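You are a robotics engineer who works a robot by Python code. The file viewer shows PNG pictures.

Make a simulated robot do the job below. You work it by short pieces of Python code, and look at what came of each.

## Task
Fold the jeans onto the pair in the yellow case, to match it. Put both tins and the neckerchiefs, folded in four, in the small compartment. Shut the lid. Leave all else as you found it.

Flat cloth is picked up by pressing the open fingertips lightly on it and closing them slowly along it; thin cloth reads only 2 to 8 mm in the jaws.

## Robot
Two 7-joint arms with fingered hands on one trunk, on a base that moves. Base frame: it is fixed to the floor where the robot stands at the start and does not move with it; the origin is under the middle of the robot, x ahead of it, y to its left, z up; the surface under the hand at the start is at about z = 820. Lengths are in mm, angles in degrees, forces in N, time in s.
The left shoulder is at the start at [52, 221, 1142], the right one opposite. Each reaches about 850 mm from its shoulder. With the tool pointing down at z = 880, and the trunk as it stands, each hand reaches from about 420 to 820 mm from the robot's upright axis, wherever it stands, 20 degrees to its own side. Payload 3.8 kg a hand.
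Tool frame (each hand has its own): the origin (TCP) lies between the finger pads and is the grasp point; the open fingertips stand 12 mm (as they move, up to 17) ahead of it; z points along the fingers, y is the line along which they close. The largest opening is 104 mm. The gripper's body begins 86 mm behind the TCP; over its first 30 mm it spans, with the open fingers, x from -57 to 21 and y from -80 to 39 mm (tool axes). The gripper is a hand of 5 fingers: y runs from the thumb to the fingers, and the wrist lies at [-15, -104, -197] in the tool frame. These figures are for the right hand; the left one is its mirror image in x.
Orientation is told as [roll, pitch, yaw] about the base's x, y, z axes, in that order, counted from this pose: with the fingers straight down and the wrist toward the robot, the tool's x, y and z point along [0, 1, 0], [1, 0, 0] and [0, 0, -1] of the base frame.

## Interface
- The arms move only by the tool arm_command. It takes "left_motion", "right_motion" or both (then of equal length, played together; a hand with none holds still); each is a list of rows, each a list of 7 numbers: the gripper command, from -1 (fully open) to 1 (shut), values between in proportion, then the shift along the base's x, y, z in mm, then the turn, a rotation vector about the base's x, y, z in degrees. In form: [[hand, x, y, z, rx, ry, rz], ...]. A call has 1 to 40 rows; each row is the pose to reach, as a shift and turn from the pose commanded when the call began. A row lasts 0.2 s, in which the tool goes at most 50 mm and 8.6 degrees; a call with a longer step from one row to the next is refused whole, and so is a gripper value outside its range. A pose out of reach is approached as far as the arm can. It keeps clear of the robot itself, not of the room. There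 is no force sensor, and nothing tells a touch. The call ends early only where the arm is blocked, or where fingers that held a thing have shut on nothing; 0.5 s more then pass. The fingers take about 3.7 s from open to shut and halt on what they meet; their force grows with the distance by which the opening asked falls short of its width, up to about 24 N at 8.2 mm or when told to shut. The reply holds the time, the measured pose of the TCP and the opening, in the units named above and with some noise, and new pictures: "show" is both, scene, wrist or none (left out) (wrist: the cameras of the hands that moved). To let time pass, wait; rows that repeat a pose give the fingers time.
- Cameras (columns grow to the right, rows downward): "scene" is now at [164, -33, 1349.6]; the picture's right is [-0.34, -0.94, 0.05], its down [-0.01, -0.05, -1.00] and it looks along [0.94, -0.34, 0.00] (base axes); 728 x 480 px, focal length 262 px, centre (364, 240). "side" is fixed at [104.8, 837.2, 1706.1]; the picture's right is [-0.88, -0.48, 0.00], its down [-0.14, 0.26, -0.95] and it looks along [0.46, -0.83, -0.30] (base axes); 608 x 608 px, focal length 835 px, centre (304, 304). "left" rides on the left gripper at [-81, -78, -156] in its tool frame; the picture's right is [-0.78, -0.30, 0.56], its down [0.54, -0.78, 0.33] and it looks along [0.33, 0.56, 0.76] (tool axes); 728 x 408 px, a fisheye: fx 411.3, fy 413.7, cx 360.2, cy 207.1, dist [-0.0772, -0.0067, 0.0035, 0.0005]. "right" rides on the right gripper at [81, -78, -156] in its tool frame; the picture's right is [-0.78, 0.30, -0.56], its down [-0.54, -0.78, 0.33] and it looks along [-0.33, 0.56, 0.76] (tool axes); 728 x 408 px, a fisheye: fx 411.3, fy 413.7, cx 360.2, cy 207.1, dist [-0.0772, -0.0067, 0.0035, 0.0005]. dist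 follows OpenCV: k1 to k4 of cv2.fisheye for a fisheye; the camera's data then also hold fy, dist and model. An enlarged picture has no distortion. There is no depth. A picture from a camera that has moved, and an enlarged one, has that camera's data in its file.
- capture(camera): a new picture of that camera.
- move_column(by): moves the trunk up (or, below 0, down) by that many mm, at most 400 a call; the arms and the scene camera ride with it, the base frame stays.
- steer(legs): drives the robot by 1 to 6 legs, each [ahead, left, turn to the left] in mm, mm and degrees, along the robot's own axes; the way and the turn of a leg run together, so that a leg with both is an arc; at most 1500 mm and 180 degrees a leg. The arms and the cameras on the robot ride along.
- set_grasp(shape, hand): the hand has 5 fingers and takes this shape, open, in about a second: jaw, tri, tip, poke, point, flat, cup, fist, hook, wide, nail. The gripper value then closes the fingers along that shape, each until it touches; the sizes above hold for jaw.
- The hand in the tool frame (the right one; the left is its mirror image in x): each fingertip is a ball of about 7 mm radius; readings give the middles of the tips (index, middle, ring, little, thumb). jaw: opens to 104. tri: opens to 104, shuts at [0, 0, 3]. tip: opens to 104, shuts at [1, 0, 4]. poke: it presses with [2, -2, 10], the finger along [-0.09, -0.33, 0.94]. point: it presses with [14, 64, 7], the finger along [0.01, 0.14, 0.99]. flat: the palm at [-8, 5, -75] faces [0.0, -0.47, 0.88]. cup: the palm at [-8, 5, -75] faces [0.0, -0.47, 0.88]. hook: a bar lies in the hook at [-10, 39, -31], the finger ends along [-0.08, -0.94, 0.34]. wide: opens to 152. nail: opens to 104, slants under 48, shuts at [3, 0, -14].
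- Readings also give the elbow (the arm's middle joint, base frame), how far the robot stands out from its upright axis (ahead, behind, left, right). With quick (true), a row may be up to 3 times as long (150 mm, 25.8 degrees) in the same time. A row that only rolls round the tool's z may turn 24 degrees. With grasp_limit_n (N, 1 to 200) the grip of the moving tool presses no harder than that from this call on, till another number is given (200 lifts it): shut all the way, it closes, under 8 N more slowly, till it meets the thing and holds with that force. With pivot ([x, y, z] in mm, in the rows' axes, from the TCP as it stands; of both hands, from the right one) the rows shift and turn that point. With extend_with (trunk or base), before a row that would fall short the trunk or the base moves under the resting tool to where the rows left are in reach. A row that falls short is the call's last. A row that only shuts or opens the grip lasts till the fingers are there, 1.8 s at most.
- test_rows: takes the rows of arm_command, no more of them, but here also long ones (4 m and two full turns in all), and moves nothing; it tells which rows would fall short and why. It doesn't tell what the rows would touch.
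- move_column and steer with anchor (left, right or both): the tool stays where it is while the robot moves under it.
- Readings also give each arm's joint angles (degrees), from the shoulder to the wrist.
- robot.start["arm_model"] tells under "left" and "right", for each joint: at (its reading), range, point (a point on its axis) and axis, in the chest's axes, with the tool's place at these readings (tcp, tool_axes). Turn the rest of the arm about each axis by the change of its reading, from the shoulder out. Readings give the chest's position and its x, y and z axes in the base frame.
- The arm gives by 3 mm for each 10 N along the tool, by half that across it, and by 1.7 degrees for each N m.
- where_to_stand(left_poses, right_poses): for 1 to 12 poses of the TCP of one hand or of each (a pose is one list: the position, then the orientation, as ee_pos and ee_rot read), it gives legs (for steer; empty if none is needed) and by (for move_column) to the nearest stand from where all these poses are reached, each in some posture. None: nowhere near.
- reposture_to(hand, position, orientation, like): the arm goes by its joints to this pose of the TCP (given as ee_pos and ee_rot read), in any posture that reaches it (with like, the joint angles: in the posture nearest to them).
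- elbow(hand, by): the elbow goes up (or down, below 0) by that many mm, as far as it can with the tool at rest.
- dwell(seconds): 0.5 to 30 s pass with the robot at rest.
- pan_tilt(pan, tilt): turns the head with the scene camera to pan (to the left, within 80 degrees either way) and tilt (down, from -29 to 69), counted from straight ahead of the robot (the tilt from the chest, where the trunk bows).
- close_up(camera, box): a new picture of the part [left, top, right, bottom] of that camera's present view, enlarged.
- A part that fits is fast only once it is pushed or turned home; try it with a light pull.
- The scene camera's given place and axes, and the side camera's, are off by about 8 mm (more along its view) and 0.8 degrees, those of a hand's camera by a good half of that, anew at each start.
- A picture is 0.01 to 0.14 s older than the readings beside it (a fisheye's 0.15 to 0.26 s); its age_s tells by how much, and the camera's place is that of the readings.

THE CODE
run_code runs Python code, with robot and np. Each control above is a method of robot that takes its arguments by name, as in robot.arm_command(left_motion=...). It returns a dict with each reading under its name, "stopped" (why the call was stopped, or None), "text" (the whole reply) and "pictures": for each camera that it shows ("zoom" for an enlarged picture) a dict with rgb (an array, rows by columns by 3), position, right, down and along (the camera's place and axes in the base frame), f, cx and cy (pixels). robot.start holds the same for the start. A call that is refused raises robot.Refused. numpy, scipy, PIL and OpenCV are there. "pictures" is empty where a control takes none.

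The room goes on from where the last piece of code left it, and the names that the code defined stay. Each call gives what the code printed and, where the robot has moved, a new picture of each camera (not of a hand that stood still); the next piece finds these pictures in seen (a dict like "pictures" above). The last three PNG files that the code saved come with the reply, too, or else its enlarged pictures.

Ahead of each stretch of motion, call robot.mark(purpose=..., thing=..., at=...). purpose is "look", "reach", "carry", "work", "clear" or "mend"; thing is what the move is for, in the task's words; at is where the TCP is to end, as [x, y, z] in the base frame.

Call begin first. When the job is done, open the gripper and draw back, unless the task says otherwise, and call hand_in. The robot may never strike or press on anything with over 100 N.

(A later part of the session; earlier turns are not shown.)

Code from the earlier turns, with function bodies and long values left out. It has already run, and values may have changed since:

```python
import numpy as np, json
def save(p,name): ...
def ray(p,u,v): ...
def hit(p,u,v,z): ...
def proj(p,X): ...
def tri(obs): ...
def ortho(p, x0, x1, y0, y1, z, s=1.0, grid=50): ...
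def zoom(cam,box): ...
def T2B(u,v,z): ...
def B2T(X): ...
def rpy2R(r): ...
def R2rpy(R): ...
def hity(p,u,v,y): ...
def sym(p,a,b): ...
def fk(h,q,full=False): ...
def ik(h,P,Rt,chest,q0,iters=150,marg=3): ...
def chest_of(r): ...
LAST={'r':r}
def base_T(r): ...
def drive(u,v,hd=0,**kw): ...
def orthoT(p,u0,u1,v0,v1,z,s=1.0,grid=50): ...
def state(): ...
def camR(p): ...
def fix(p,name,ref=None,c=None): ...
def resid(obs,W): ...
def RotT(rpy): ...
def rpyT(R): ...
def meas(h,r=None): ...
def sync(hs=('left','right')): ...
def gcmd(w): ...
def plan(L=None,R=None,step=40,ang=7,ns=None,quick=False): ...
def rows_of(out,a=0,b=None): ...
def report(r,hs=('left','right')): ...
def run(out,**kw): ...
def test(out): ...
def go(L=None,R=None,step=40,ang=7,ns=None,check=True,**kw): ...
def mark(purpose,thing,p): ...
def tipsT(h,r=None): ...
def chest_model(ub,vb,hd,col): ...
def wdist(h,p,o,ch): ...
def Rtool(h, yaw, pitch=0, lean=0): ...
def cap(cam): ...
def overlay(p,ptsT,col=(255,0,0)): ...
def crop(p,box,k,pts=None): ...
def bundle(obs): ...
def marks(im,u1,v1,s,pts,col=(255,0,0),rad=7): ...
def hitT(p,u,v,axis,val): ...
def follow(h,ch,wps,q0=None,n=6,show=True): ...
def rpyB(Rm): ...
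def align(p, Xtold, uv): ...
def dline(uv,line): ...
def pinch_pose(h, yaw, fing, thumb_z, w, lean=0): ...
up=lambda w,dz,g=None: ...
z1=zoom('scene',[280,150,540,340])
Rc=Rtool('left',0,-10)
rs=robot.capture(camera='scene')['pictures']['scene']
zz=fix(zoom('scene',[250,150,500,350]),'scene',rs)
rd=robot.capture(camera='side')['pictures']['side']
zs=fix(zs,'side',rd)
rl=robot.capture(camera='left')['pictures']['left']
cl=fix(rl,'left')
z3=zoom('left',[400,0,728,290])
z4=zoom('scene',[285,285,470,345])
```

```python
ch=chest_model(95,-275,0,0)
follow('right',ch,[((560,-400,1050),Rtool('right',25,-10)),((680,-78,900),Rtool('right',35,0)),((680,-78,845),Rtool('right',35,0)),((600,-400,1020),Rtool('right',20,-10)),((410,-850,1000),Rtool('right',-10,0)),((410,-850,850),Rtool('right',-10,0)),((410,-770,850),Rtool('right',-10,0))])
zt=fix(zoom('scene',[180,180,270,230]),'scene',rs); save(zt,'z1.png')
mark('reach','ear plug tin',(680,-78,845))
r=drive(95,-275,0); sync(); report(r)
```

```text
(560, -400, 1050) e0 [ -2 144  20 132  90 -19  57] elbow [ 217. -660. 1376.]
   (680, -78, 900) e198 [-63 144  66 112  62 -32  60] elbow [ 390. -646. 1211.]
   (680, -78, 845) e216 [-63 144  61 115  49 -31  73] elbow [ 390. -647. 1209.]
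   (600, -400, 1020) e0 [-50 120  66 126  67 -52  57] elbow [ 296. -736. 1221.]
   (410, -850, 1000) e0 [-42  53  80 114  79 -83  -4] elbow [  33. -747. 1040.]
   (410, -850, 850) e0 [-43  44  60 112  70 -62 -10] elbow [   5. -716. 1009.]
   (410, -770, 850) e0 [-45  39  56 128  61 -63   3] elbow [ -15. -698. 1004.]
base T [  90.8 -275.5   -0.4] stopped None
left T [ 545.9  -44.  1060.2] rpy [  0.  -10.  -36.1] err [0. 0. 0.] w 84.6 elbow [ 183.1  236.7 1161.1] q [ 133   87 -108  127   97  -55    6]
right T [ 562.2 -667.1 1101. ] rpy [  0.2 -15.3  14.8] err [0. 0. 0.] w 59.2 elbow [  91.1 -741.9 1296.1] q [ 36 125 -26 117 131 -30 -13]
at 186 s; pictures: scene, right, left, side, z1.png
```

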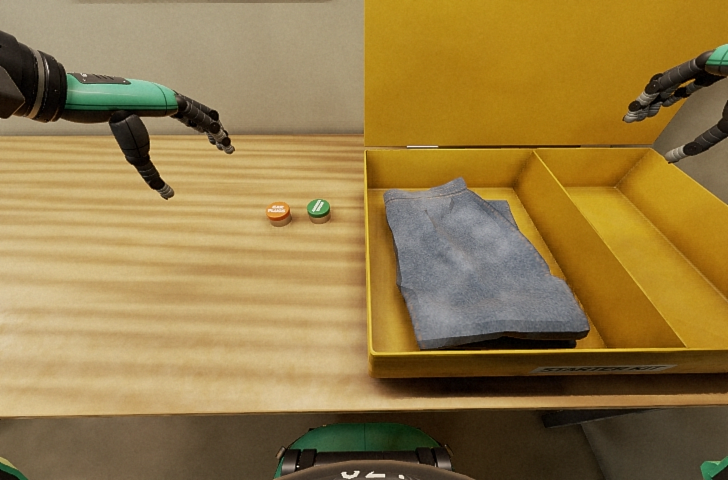

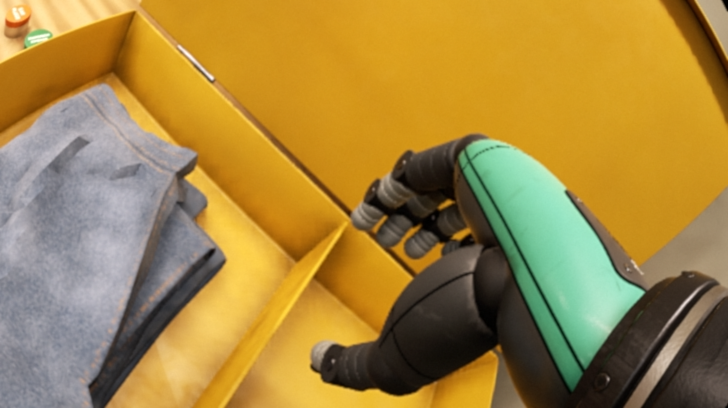

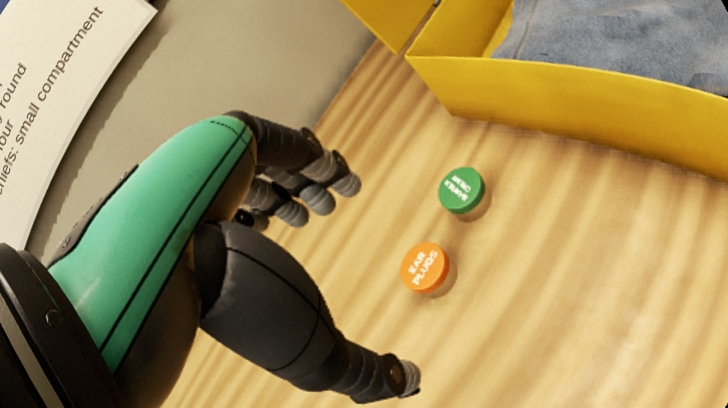

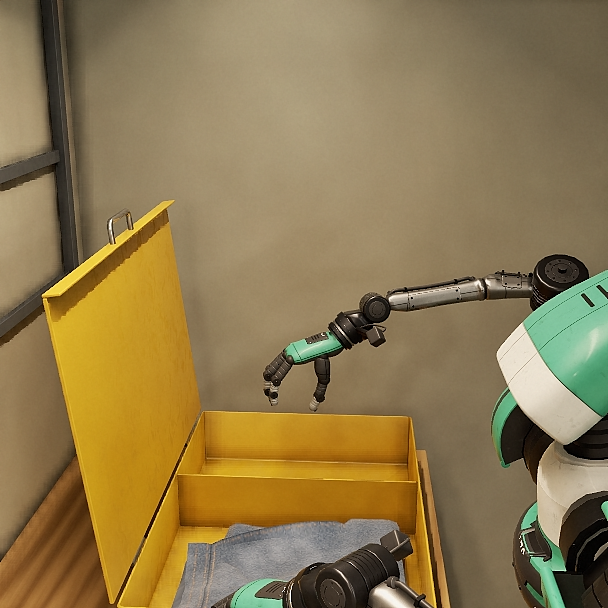

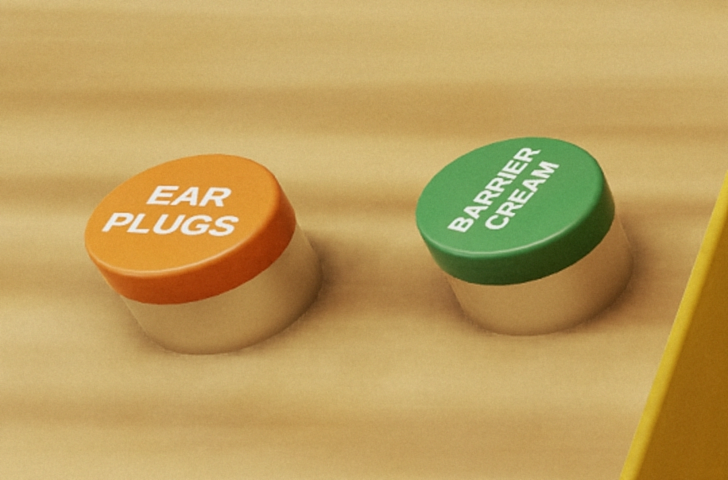

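```python
sc=cap('scene'); cl=cap('left')
for nme,o in {'orange':[(zt,183,212),(sc,278.5,209),(cl,424,266)],'green':[(zt,509,196),(sc,319,207),(cl,460,189)]}.items():
    X,e=tri(o); print(nme,B2T(X),e)
print('dia',np.linalg.norm(hit(cl,401,270,857)-hit(cl,447,261,857)),np.linalg.norm(hit(cl,437,191,856)-hit(cl,484,187,856)))
RT1=Rtool('right',35,0)
LP=((560,260,1060),Rtool('left',-10,-15),70)
out=plan(L=[((550,120,1060),Rtool('left',-22,-12),75),LP,LP],R=[((620,-400,1040),Rtool('right',25,-8),70),((672,-130,960),Rtool('right',33,-2),82),((680,-78,895),RT1,82)],step=[48,48,25])
test(out)
```

```text
orange [677.3 -81.6 858.5] [1.1, 2.2, 2.7]
green [ 687.1 -173.9  855.9] [1.5, 1.7, 2.0]
dia 55.11456476662921 59.04825523411096
test 17 rows: right hand would fall short: row 10, 11, 12, 13, 14, 15, 16, 17 (row 10: joint 1, 2 at its end (1 is at the shoulder); short by 47.0 mm and 1.0 degrees; another posture of the arm reaches the last pose; with extend_with the robot looks for a place from which the rows are in reach)
at 186 s; pictures: scene, side
```

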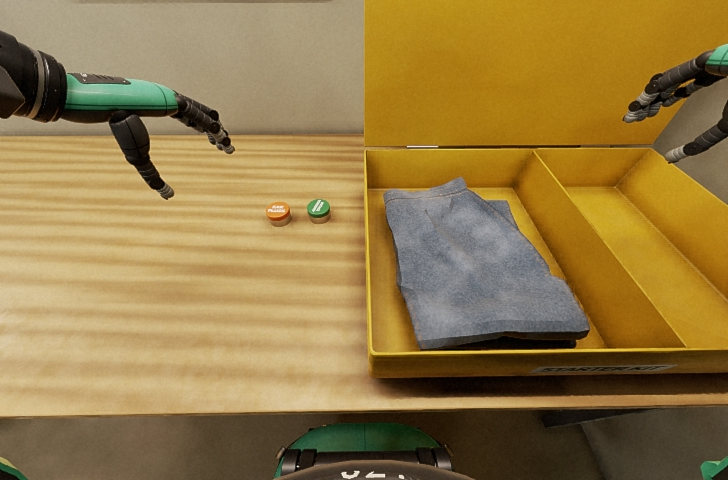

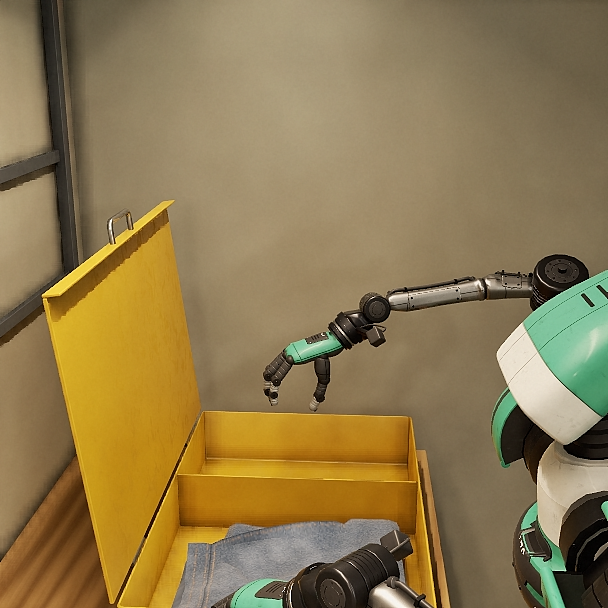

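```python
r=robot.elbow(hand='right',by=-220); LAST['r']=r; report(r,['right'])
RT1=Rtool('right',35,0)
out=plan(L=[((550,120,1060),Rtool('left',-22,-12),75),LP,LP],R=[((620,-400,1040),Rtool('right',25,-8),70),((670,-130,970),Rtool('right',33,-2),82),((678,-80,895),RT1,82)],step=[48,48,25])
if test(out):
    r=run(out); cr=cap('right'); print(tipsT('right'))
    save(marks(orthoT(cr,600,800,-230,0,858,2.6,25),800,0,2.6,tipsT('right')),'o1.png')
```

```text
right T [ 562.3 -666.6 1101.6] rpy [  0.4 -15.4  14.9] err [0.  0.5 0.6] w 59.2 elbow [ 129.7 -788.6 1119.1] q [ 141  100 -107  117   92  -63    4]
test 17 rows: every row is in reach
t 193.2 rows 17
left T [ 560.4  260.1 1059.8] rpy [  0.  -15.  -10.2] err [ 0.4  0.1 -0.2] w 69.4 elbow [ 111.1  236.1 1111. ] q [ 134  105 -105   98   99  -61  -18]
right T [678.1 -80.4 895. ] rpy [ 0.  0. 35.] err [ 0.1 -0.4 -0. ] w 82.8 elbow [ 427.3 -427.5 1143.9] q [  99   -8 -102   56   76  -49   38]
[[ 714.4  -48.6  890.7]
 [ 723.7  -62.5  891.8]
 [ 733.5  -75.7  895.4]
 [ 740.9  -87.6  909.2]
 [ 639.1 -108.7  892.6]]
at 193 s; pictures: scene, right, left, side, o1.png
```

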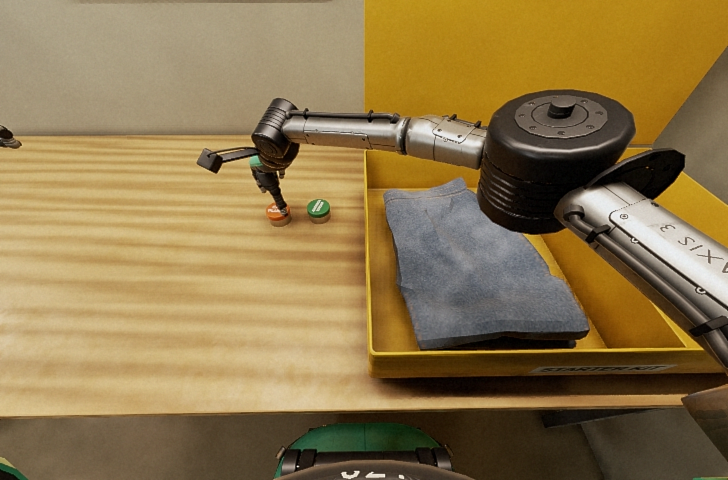

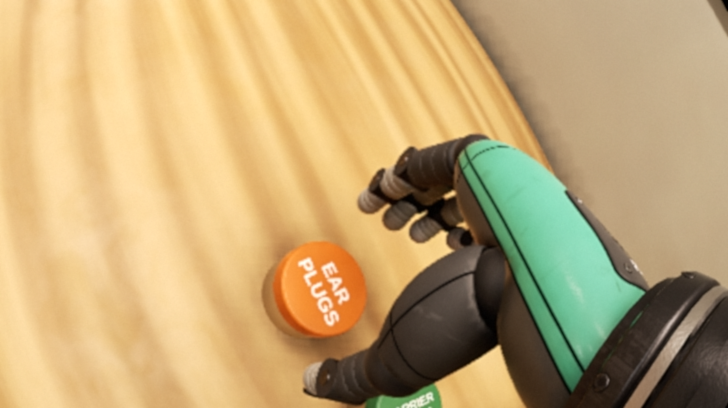

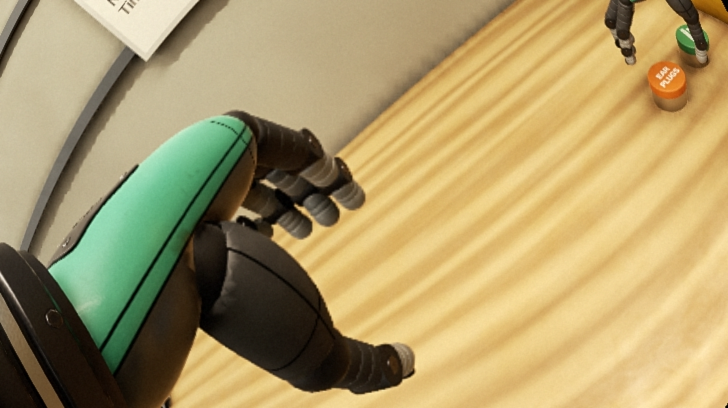

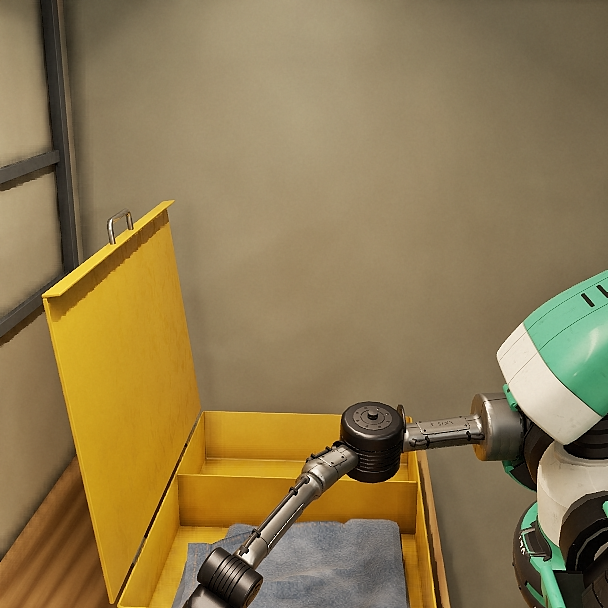

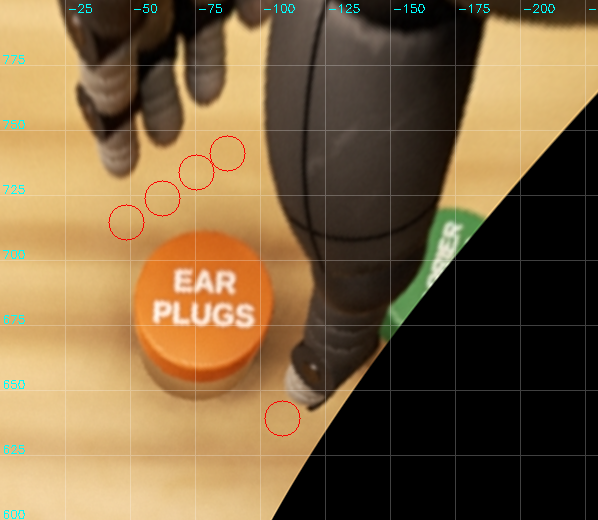

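```python
r=go(R=[((682,-78,868),None,82),((682,-78,845),None,80)],ns=[2,2])
r=go(R=[(None,None,50),(None,None,0)],ns=[5,1],grasp_limit_n=10)
print(tipsT('right'))
mark('carry','ear plug tin',(713,-868,852))
RT2=Rtool('right',-15,0)
r=go(R=[((682,-82,900),None,0),((660,-170,1000),Rtool('right',28,0),0),((640,-500,1020),Rtool('right',8,0),0),((690,-830,1000),Rtool('right',-12,0),0),((712,-868,900),RT2,0)],step=[20,40,48,48,30])
cr=cap('right'); print(tipsT('right'))
```

```text
test 4 rows: every row is in reach
t 194.5 rows 4
right T [681.9 -78.  845.2] rpy [ 0.1  0.  35. ] err [-0.1 -0.   0.2] w 81.2 elbow [ 420.4 -418.8 1092.9] q [ 88 -10 -94  50  64 -49  34]
test 6 rows: every row is in reach
t 198.0 rows 6
right T [682.  -78.7 844.7] rpy [ 0.  0. 35.] err [ 0.  -0.7 -0.3] w 45.9 elbow [ 421.2 -419.3 1092.9] q [ 88 -10 -94  50  64 -49  34]
[[703.9 -54.6 840.1]
 [713.7 -69.9 840.8]
 [717.4 -86.4 844.5]
 [728.3 -97.9 856.2]
 [657.6 -95.4 842.1]]
test 28 rows: every row is in reach
t 204.1 rows 28
right T [ 711.8 -868.7  899.9] rpy [ -0.2   0.2 -14.6] err [-0.2 -0.7 -0.1] w 45.6 elbow [ 298.9 -742.9 1125. ] q [ 91  63 -86  48  90 -48   0]
[[ 744.3 -870.7  896.3]
 [ 739.  -887.2  895.9]
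 [ 728.9 -900.6  899.7]
 [ 727.2 -916.4  911.5]
 [ 683.2 -860.9  897.4]]
at 204 s; pictures: scene, right, side
```

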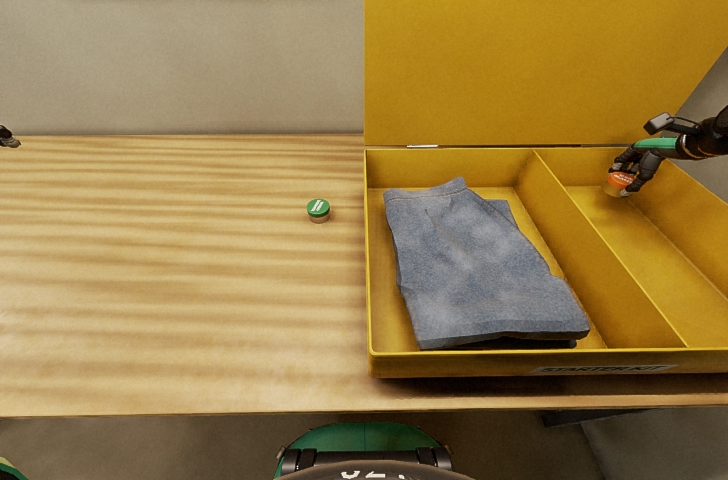

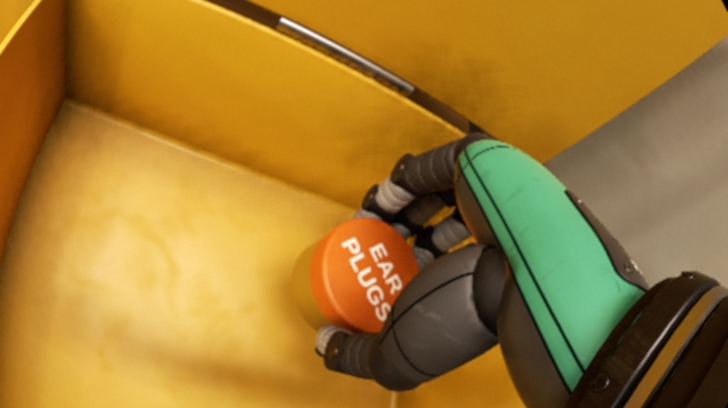

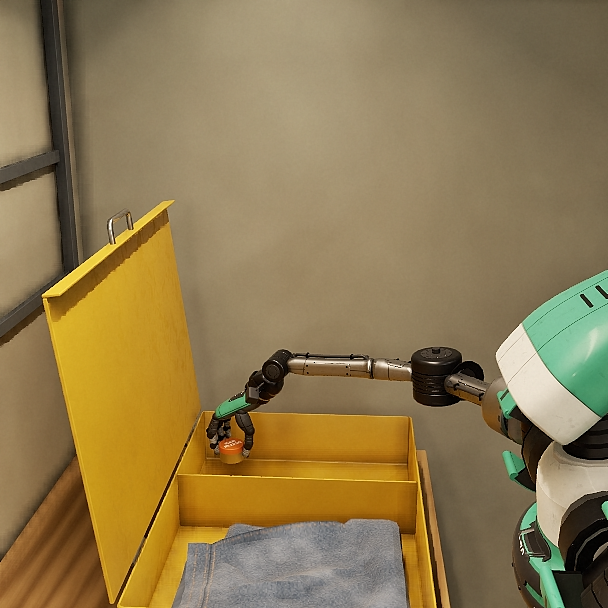

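```python
r=go(R=[((714,-868,865),None,0),((714,-868,849.5),None,0)],ns=[2,3])
mark('clear','ear plug tin',(700,-850,1000))
r=go(R=[(None,None,68)],ns=[1])
RT1=Rtool('right',30,0)
mark('reach','barrier cream tin',(690,-172,845))
r=go(R=[((713,-868,900),None,68),((690,-820,1000),Rtool('right',-10,0),72),((640,-500,1020),Rtool('right',10,0),78),((675,-215,1000),Rtool('right',27,0),80),((690,-172,895),RT1,80)],step=[22,40,48,48,32])
cr=cap('right'); save(marks(orthoT(cr,600,800,-300,-70,859,2.6,25),800,-70,2.6,tipsT('right')),'o1.png')
```

```text
test 5 rows: every row is in reach
t 205.5 rows 5
right T [ 714.2 -868.9  850.5] rpy [ -0.2   0.1 -15.2] err [ 0.2 -0.9  1. ] w 45.6 elbow [ 308.7 -734.1 1105. ] q [ 84  60 -85  44  92 -43  -2]
test 1 rows: every row is in reach
t 206.8 rows 1
right T [ 714.2 -868.8  849.4] rpy [ -0.2   0.2 -15.2] err [ 0.2 -0.8 -0.1] w 66.7 elbow [ 309.5 -734.4 1105.2] q [ 84  60 -85  44  92 -43  -2]
test 25 rows: every row is in reach
t 212.3 rows 25
right T [ 689.7 -172.2  894.6] rpy [-0.2  0.3 29.8] err [-0.3 -0.2 -0.4] w 78.7 elbow [ 433.7 -515.6 1120. ] q [ 94   9 -92  73  63 -56  42]
at 212 s; pictures: scene, right, side, o1.png
```

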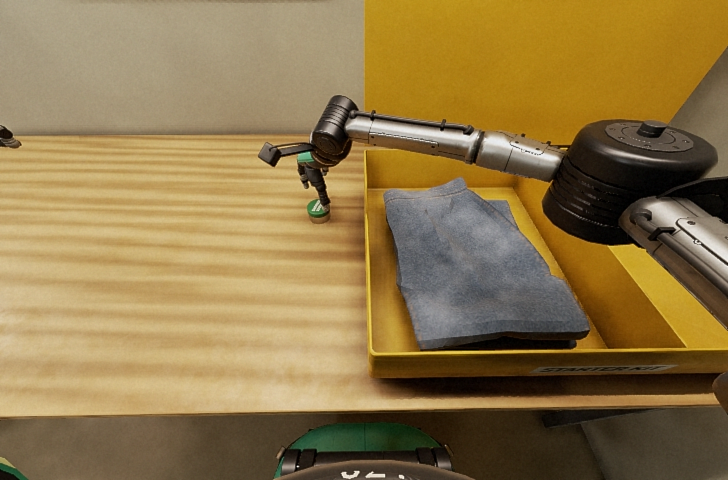

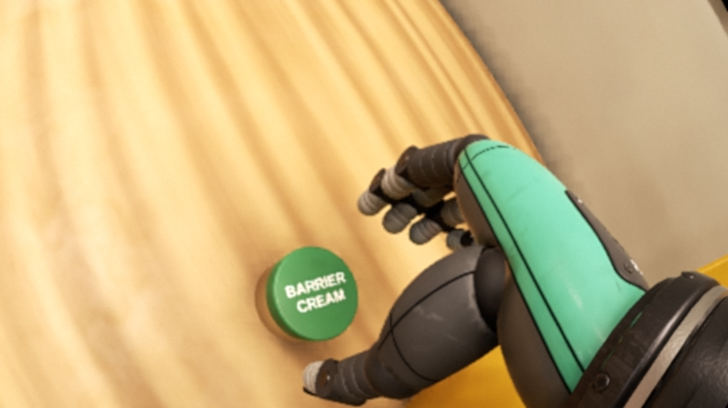

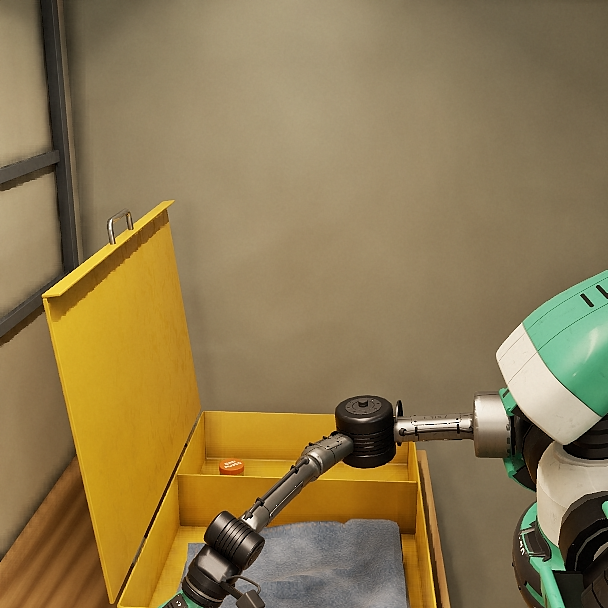

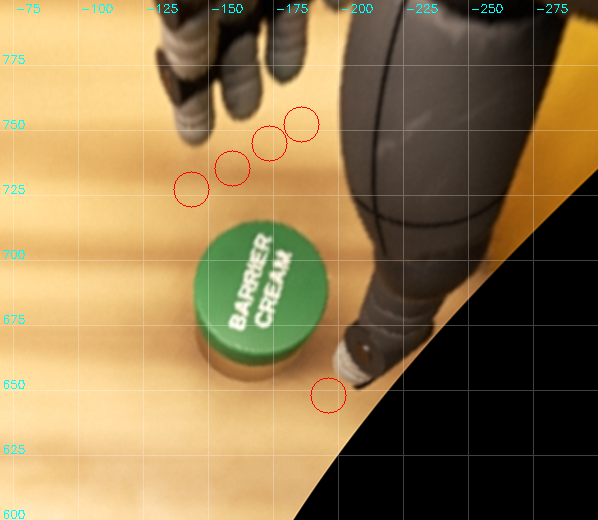

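```python
r=go(R=[((688,-169,868),None,80),((688,-169,845),None,78)],ns=[2,2])
r=go(R=[(None,None,50),(None,None,0)],ns=[4,1],grasp_limit_n=10)
assert r['right_width']>35
mark('carry','barrier cream tin',(714,-775,850))
RT2=Rtool('right',-5,0)
r=go(R=[((686,-168,900),None,0),((665,-215,1000),Rtool('right',26,0),0),((650,-500,1020),Rtool('right',10,0),0),((695,-750,1000),Rtool('right',-3,0),0),((713,-775,900),RT2,0),((714,-775,849.5),RT2,0)],step=[20,36,48,48,30,11])
mark('clear','barrier cream tin',(600,-680,1060))
r=go(R=[(None,None,68)],ns=[1])
r=go(R=[((713,-775,900),None,68),((680,-750,1000),Rtool('right',0,-3),70),((600,-640,1060),Rtool('right',10,-12),70)],step=[22,40,45])
zt=zoom('scene',[520,140,728,300]); save(zt,'z1.png')
```

```text
test 4 rows: every row is in reach
t 213.5 rows 4
right T [ 687.3 -170.   845. ] rpy [-0.2  0.3 29.8] err [-0.7 -1.   0. ] w 77.5 elbow [ 431.3 -509.  1095.2] q [ 89   8 -94  70  58 -52  43]
test 5 rows: every row is in reach
t 215.8 rows 5
right T [ 687.3 -170.   845.1] rpy [-0.2  0.2 29.8] err [-0.7 -1.   0.1] w 46.8 elbow [ 431.3 -509.  1095.2] q [ 89   8 -94  70  58 -52  43]
test 30 rows: every row is in reach
t 222.1 rows 30
right T [ 713.8 -776.   851. ] rpy [-0.2  0.1 -5. ] err [-0.2 -1.   1.5] w 45.6 elbow [ 287.5 -748.8 1111. ] q [ 85  65 -87  65  85 -42   7]
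test 1 rows: every row is in reach
t 223.4 rows 1
right T [ 714.  -775.6  849.4] rpy [-0.2  0.2 -5. ] err [ 0.  -0.6 -0.1] w 66.7 elbow [ 287.4 -748.7 1110. ] q [ 85  65 -87  65  85 -42   7]
test 10 rows: every row is in reach
t 226.0 rows 10
right T [ 599.9 -641.  1059.9] rpy [ -0.2 -11.9   9.8] err [-0.1 -1.  -0.1] w 68.8 elbow [ 161.6 -789.  1151.2] q [100  92 -76 116  83 -57  18]
at 226 s; pictures: scene, right, side, z1.png
```

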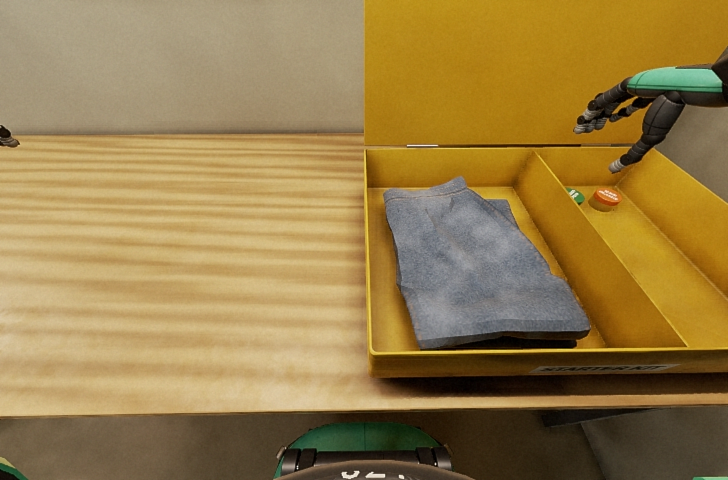

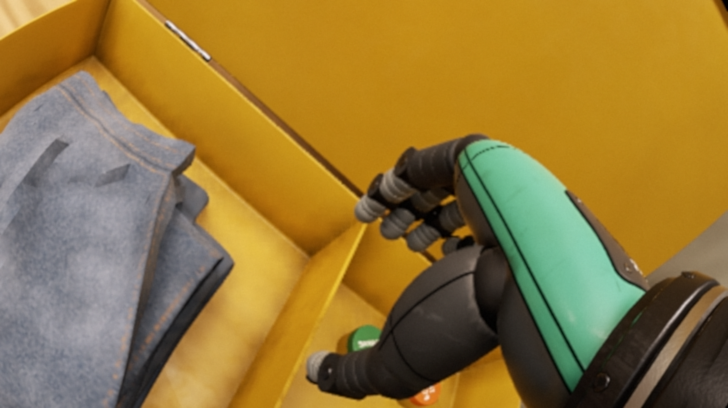

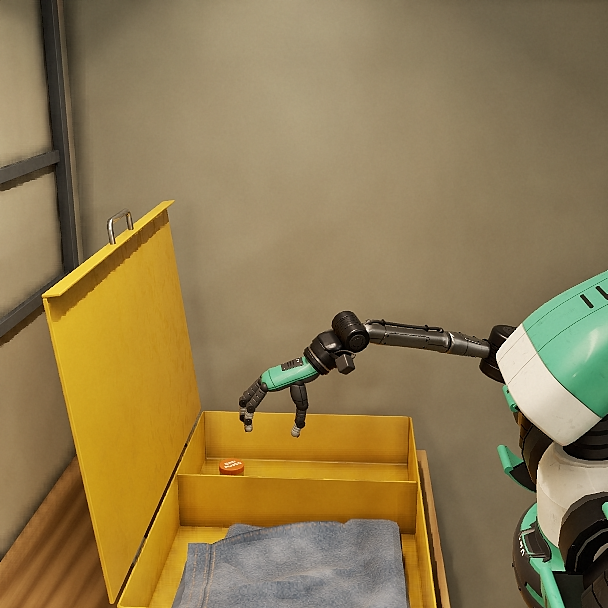

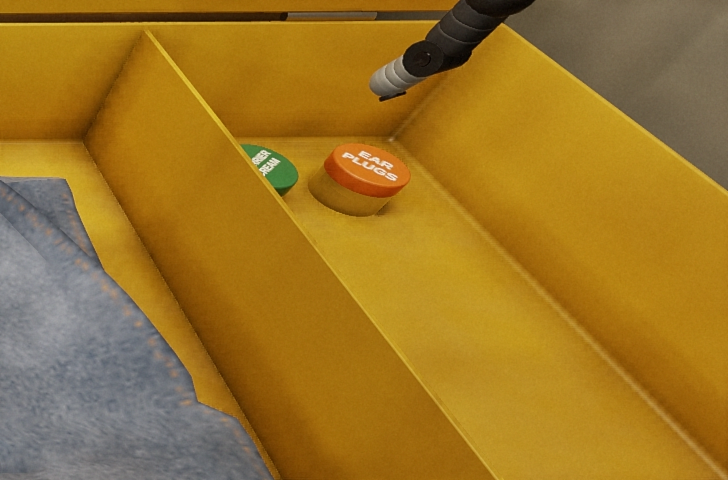

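```python
mark('reach','red neckerchief',(550,1095,1060))
r=drive(70,570,0); sync(); report(r)
rs=robot.capture(camera='scene')['pictures']['scene']; sc=fix(rs,'scene')
zz=fix(zoom('scene',[0,120,300,350]),'scene',rs); save(zz,'z1.png')
save(orthoT(zz,330,1080,780,1300,835,1.5),'o1.png')
```

```text
base T [ 66.9 578.8   0.2] stopped None
left T [ 531.8 1114.6 1061.1] rpy [  0.  -15.   -9.8] err [0. 0. 0.] w 69.4 elbow [  83.6 1087.5 1110.1] q [ 134  105 -105   98   99  -61  -18]
right T [ 578.2  213.8 1059.7] rpy [ -0.1 -11.8  10.2] err [0. 0. 0.] w 68.8 elbow [ 140.9   63.5 1150.9] q [100  92 -76 116  83 -57  18]
at 231 s; pictures: scene, right, left, side, z1.png, o1.png
```

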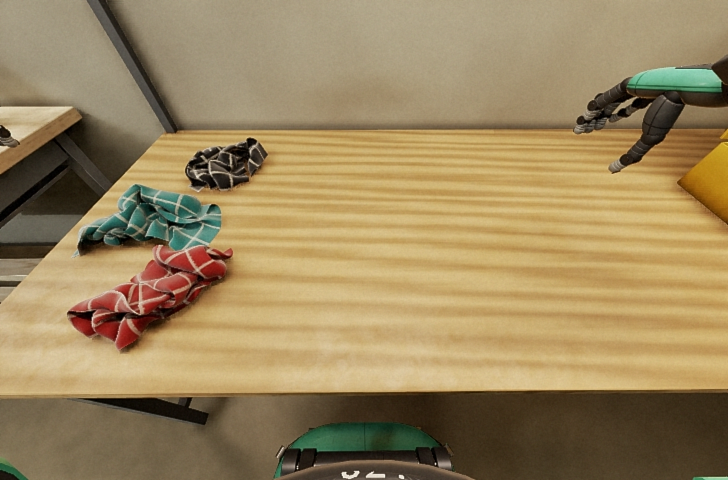

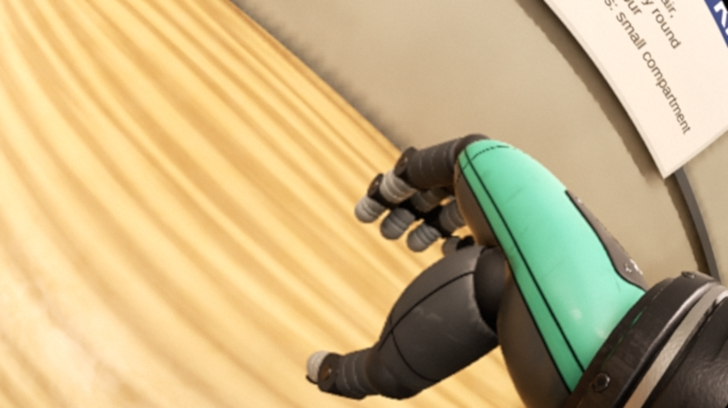

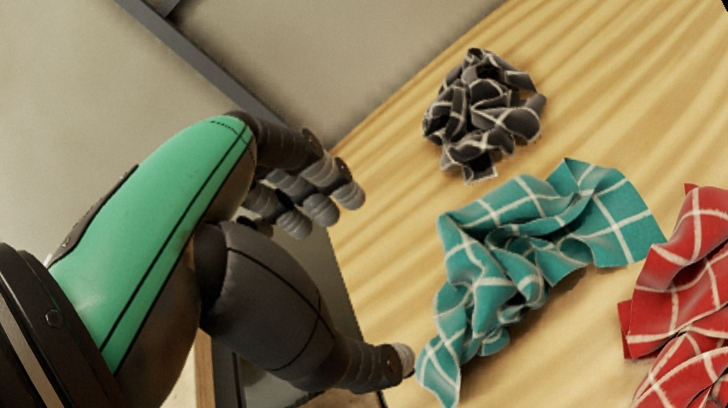

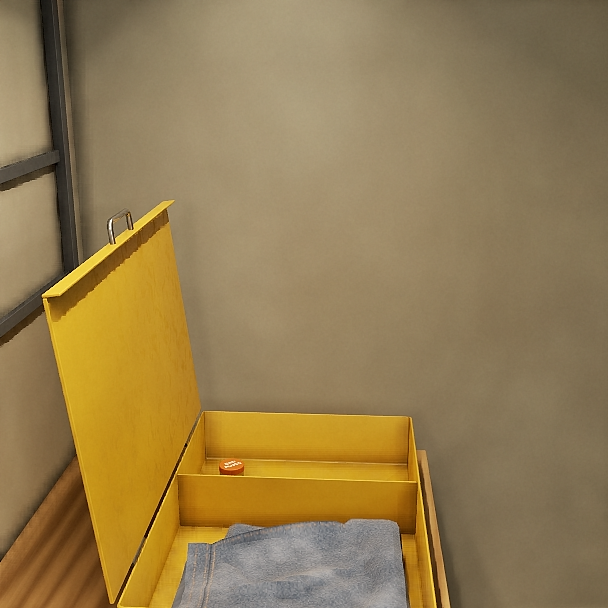

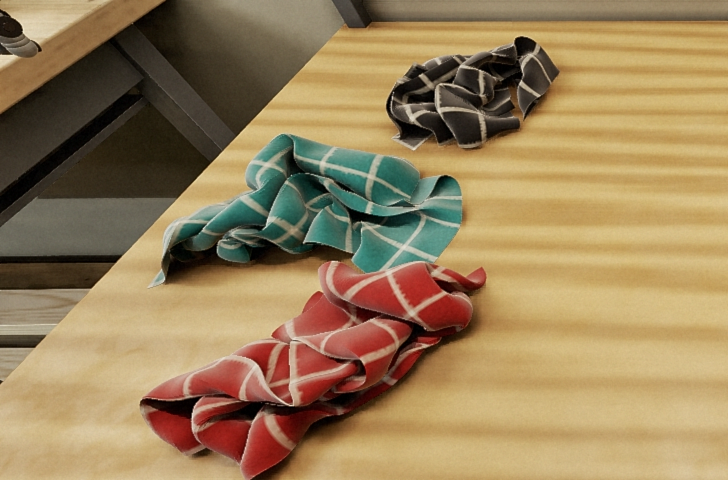

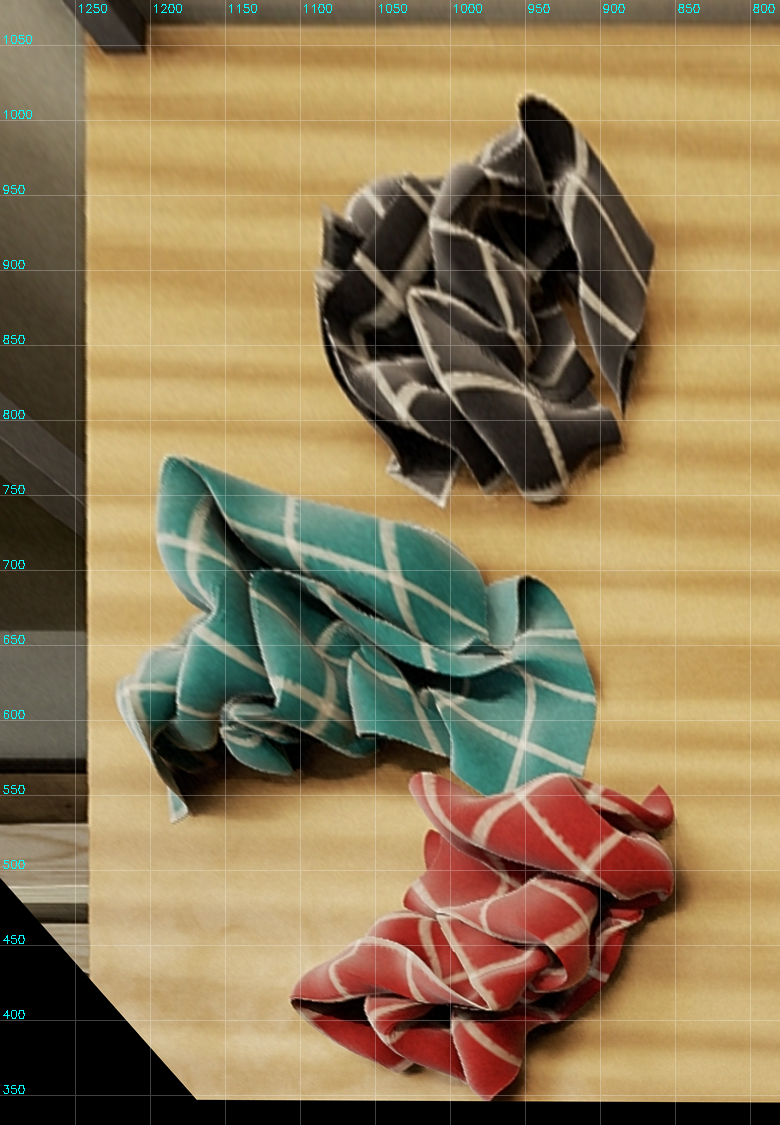

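```python
rl=robot.capture(camera='left')['pictures']['left']
za=fix(zoom('scene',[140,225,250,310]),'scene',rs); save(za,'z1.png')
zb=fix(zoom('left',[600,160,728,408]),'left',rl); save(zb,'z2.png')
zc=fix(zoom('scene',[55,265,185,360]),'scene',rs); save(zc,'z3.png')
```

```text
at 231 s; pictures: z1.png, z2.png, z3.png
```

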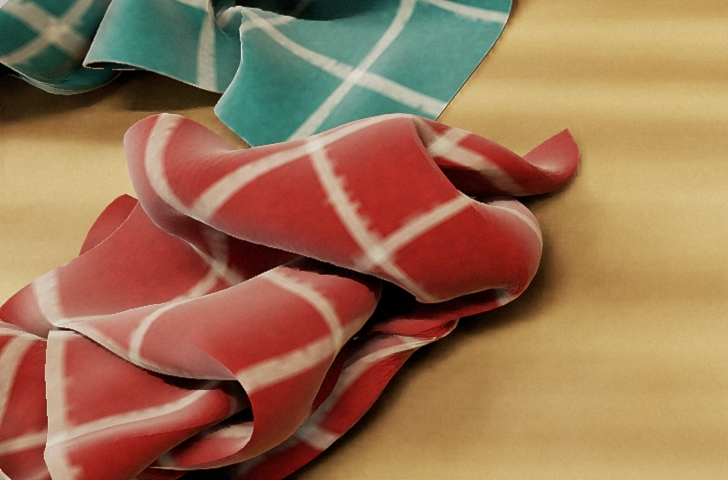

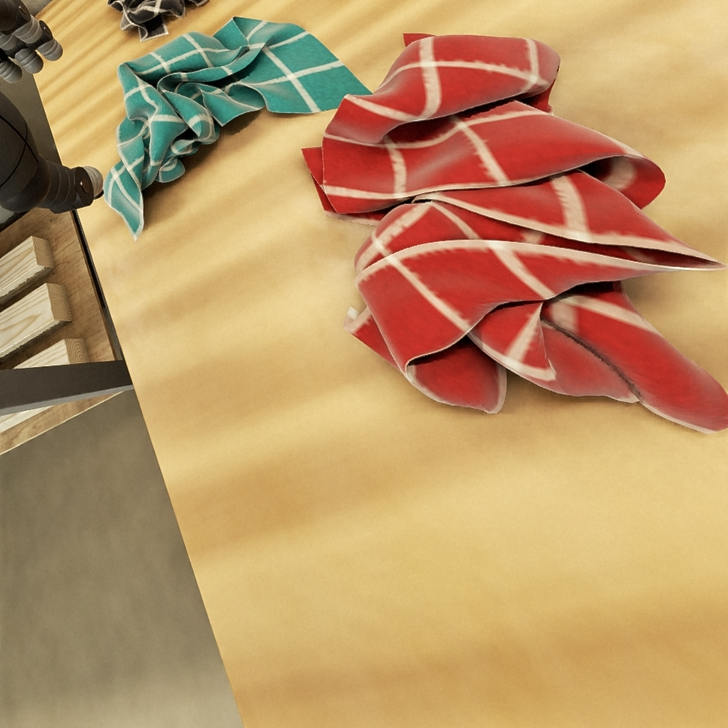

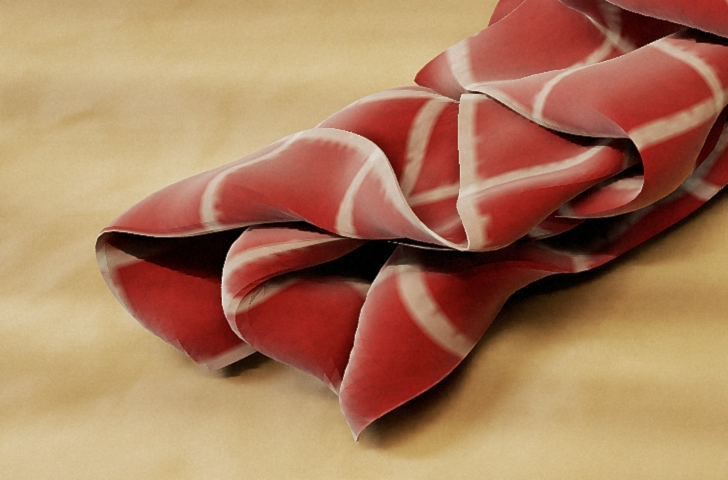

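```python
zb1=fix(zoom('left',[670,170,728,215]),'left',rl); save(zb1,'z2.png')
za1=fix(zoom('scene',[200,238,245,272]),'scene',rs); save(za1,'z1.png')
for nme,o in {'c1':[(za,570,129),(zb,404,34)],'cross':[(za,315,143),(zb,428,64)],'cross2':[(za,380,256),(zb,532,75)],'c2':[(za,124,195),(zb,302,149)]}.items():
    X,e=tri(o); print(nme,B2T(X),e)
```

```text
c1 [564.6 866.3 823.4] [0.7, 0.7]
cross [511.5 911.3 883.5] [0.9, 0.9]
cross2 [477.5 882.2 869.2] [0.6, 0.6]
c2 [ 523.3 1008.3  839.4] [0.0, 0.0]
at 231 s; pictures: z2.png, z1.png
```

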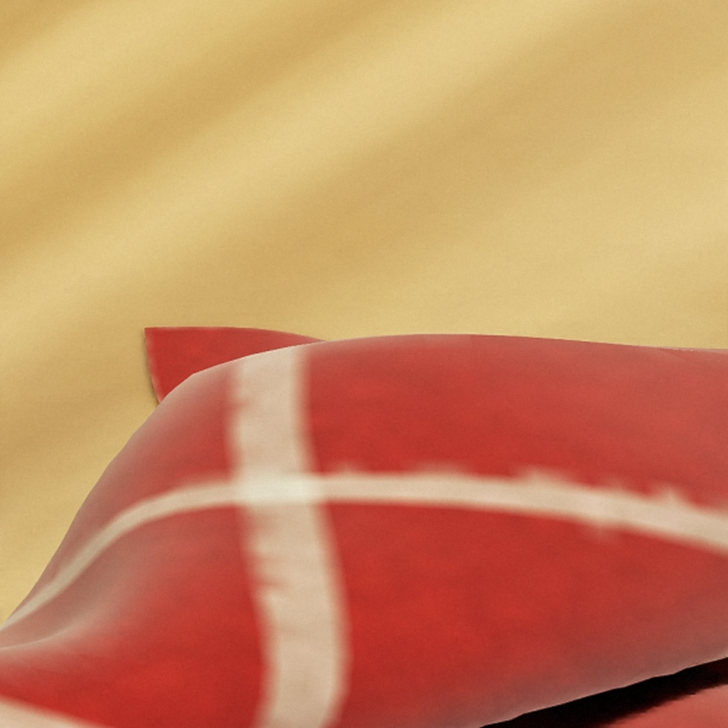

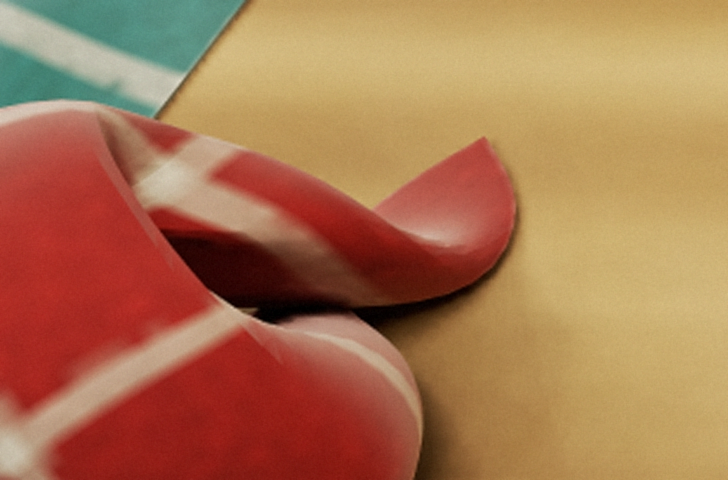

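```python
Rk=Rtool('left',-17,0)
mark('reach','red neckerchief',(552,868,834))
r=go(L=[((550,930,980),Rtool('left',-15,-5),50),((553,868,905),Rk,42)],step=[45,28])
cl=cap('left'); save(marks(orthoT(cl,470,640,780,960,823,3.2,25),640,960,3.2,tipsT('left')),'o1.png')
```

```text
test 10 rows: every row is in reach
t 233.9 rows 10
left T [552.8 868.8 904.4] rpy [ -0.2  -0.1 -16.8] err [-0.2  0.8 -0.6] w 43.1 elbow [ 179.4 1084.9 1150.8] q [ 119   83 -119  120   72  -47   28]
at 234 s; pictures: scene, left, side, o1.png
```

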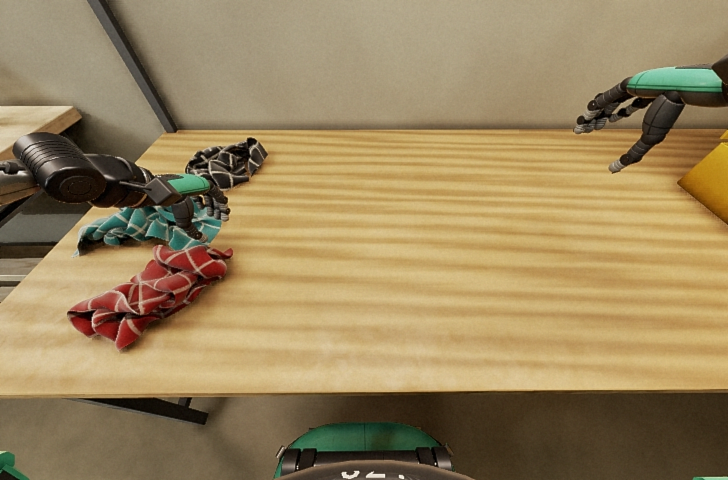

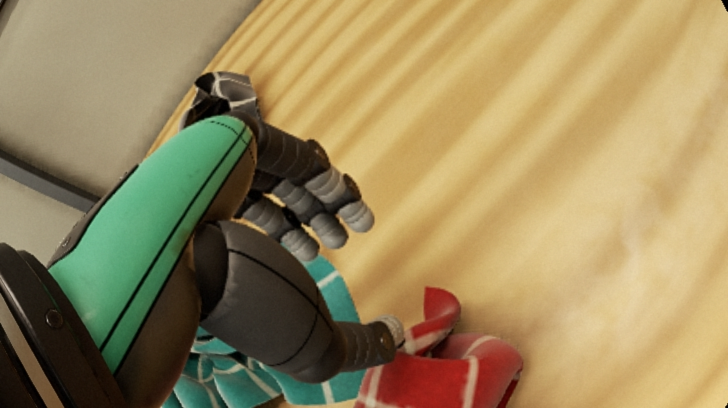

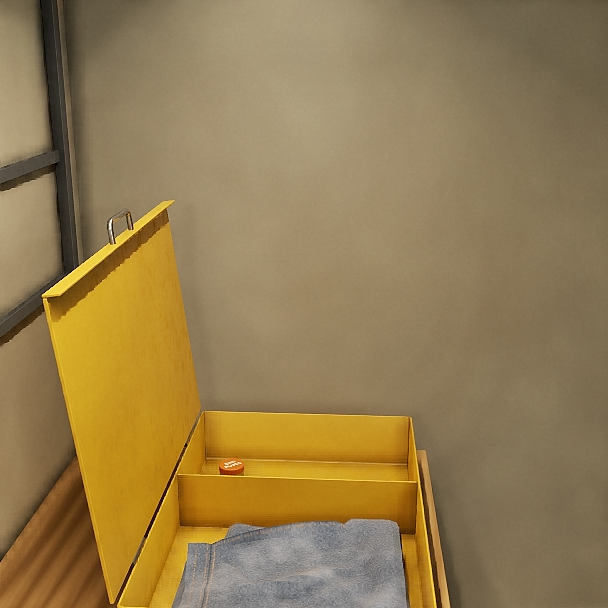

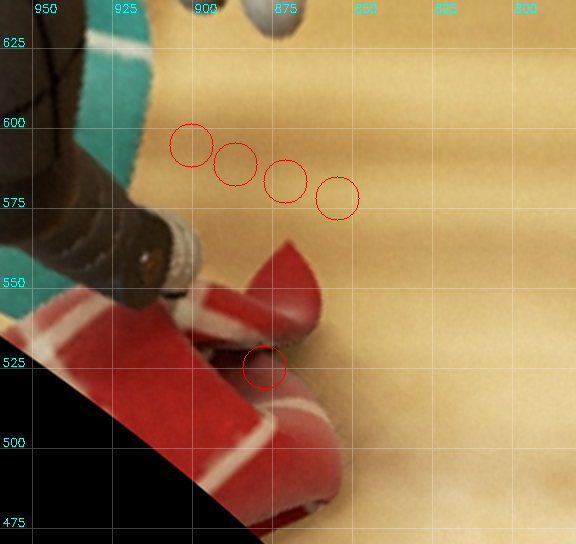

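```python
r=go(L=[((560,868,860),None,34),((560,868,833),None,34)],ns=[3,3])
mark('work','red neckerchief',(520,640,1400))
r=go(L=[((550,870,833),None,0),(None,None,0)],ns=[7,1],grasp_limit_n=15)
r=go(L=[((551,868,865),None,0),((550,855,940),Rtool('left',-14,-5),0)],step=[12,25])
z1=zoom('left',[290,190,480,380]); save(z1,'z1.png')
```

```text
test 6 rows: every row is in reach
t 235.5 rows 6
left T [559.8 867.9 834.2] rpy [ -0.2  -0.2 -16.8] err [-0.2 -0.1  1.2] w 33.8 elbow [ 203.1 1079.1 1144. ] q [ 109   78 -121  116   62  -37   34]
test 8 rows: every row is in reach
t 238.1 rows 8
left T [550.1 870.8 832.8] rpy [ -0.2  -0.2 -16.8] err [ 0.1  0.8 -0.2] w 4.0 elbow [ 192.3 1082.  1142. ] q [ 109   80 -121  117   61  -37   34]
test 7 rows: every row is in reach
STOPPED stopped in row 3 (left hand): the held thing left the tool; the commanded pose is now the measured one
time: 239.0
left_ee_pos: [131.2, 1020.2, 853.1]
left_ee_rot: [-0.2, -0.2, 8.2]
left_width: 0.0
left_shape: jaw
left_fingertips: [[-6.6, 5.5, 5.0], [11.0, 2.0, 5.1], [28.1, -0.2, 0.9], [42.6, 1.3, -11.6], [-0.6, -5.6, 4.0]]
left_joint angles: [110.6, 81.4, -119.4, 118.8, 63.8, -40.3, 31.9]
left_elbow: [-288.0, 1061.1, 1144.0]
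right_ee_pos: [433.3, 438.8, 1060.2]
right_ee_rot: [-0.1, -11.8, 35.2]
right_width: 68.8
right_shape: jaw
right_fingertips: [[5.7, 42.6, 4.0], [-10.7, 41.6, 3.8], [-28.3, 42.2, 1.0], [-41.3, 41.9, -12.3], [0.1, -42.5, 2.5]]
right_joint angles: [99.7, 91.7, -76.0, 116.3, 82
left T [550.1 869.2 853.1] rpy [ -0.2  -0.2 -16.8] err [  0.1  14.2 -86.9] w 0.0 elbow [ 187.4 1083.4 1144. ] q [ 111   81 -119  119   64  -40   32]
Traceback (most recent call last):
  File "code95", line 5, in <module>
    r=go(L=[((551,868,865),None,0),((550,855,940),Rtool('left',-14,-5),0)],step=[12,25])
  File "code21", line 75, in go
    return run(out,**kw)
  File "code21", line 66, in run
    print('STOPPED',r['stopped']); print(r['text'][:600]); report(r,out.keys()); sync(out.keys()); raise RuntimeError('stopped')
                                                                                                   ^^^^^^^^^^^^^^^^^^^^^^^^^^^^^
RuntimeError: stopped
at 239 s; pictures: scene, left, side
```

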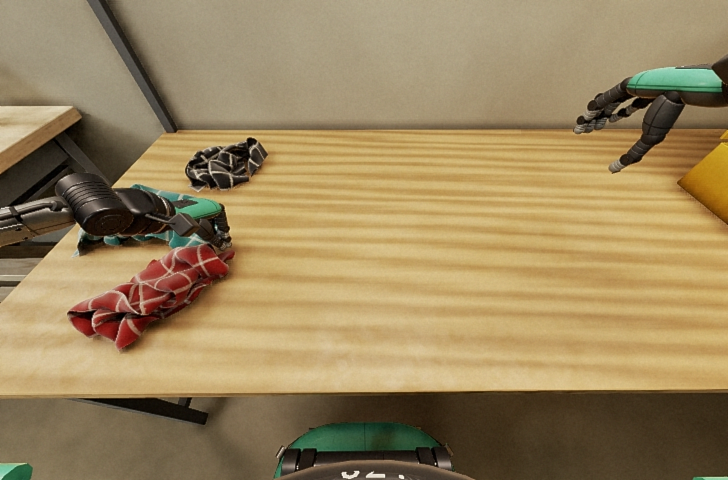

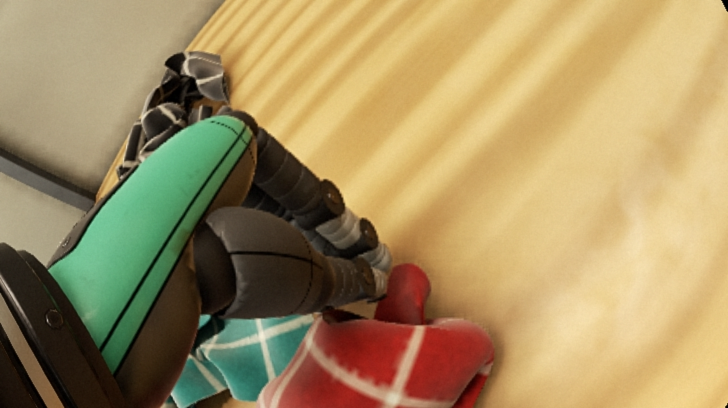

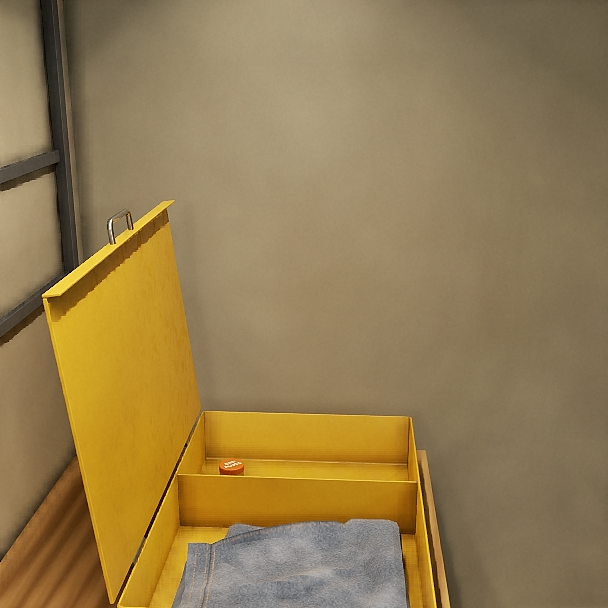

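```python
rl=robot.capture(camera='left')['pictures']['left']; rs=robot.capture(camera='scene')['pictures']['scene']
zb=fix(zoom('left',[310,210,490,380]),'left',rl); save(zb,'z1.png')
za=fix(zoom('scene',[195,225,255,275]),'scene',rs); save(za,'z2.png')
```

```text
at 242 s; pictures: z1.png, z2.png
```

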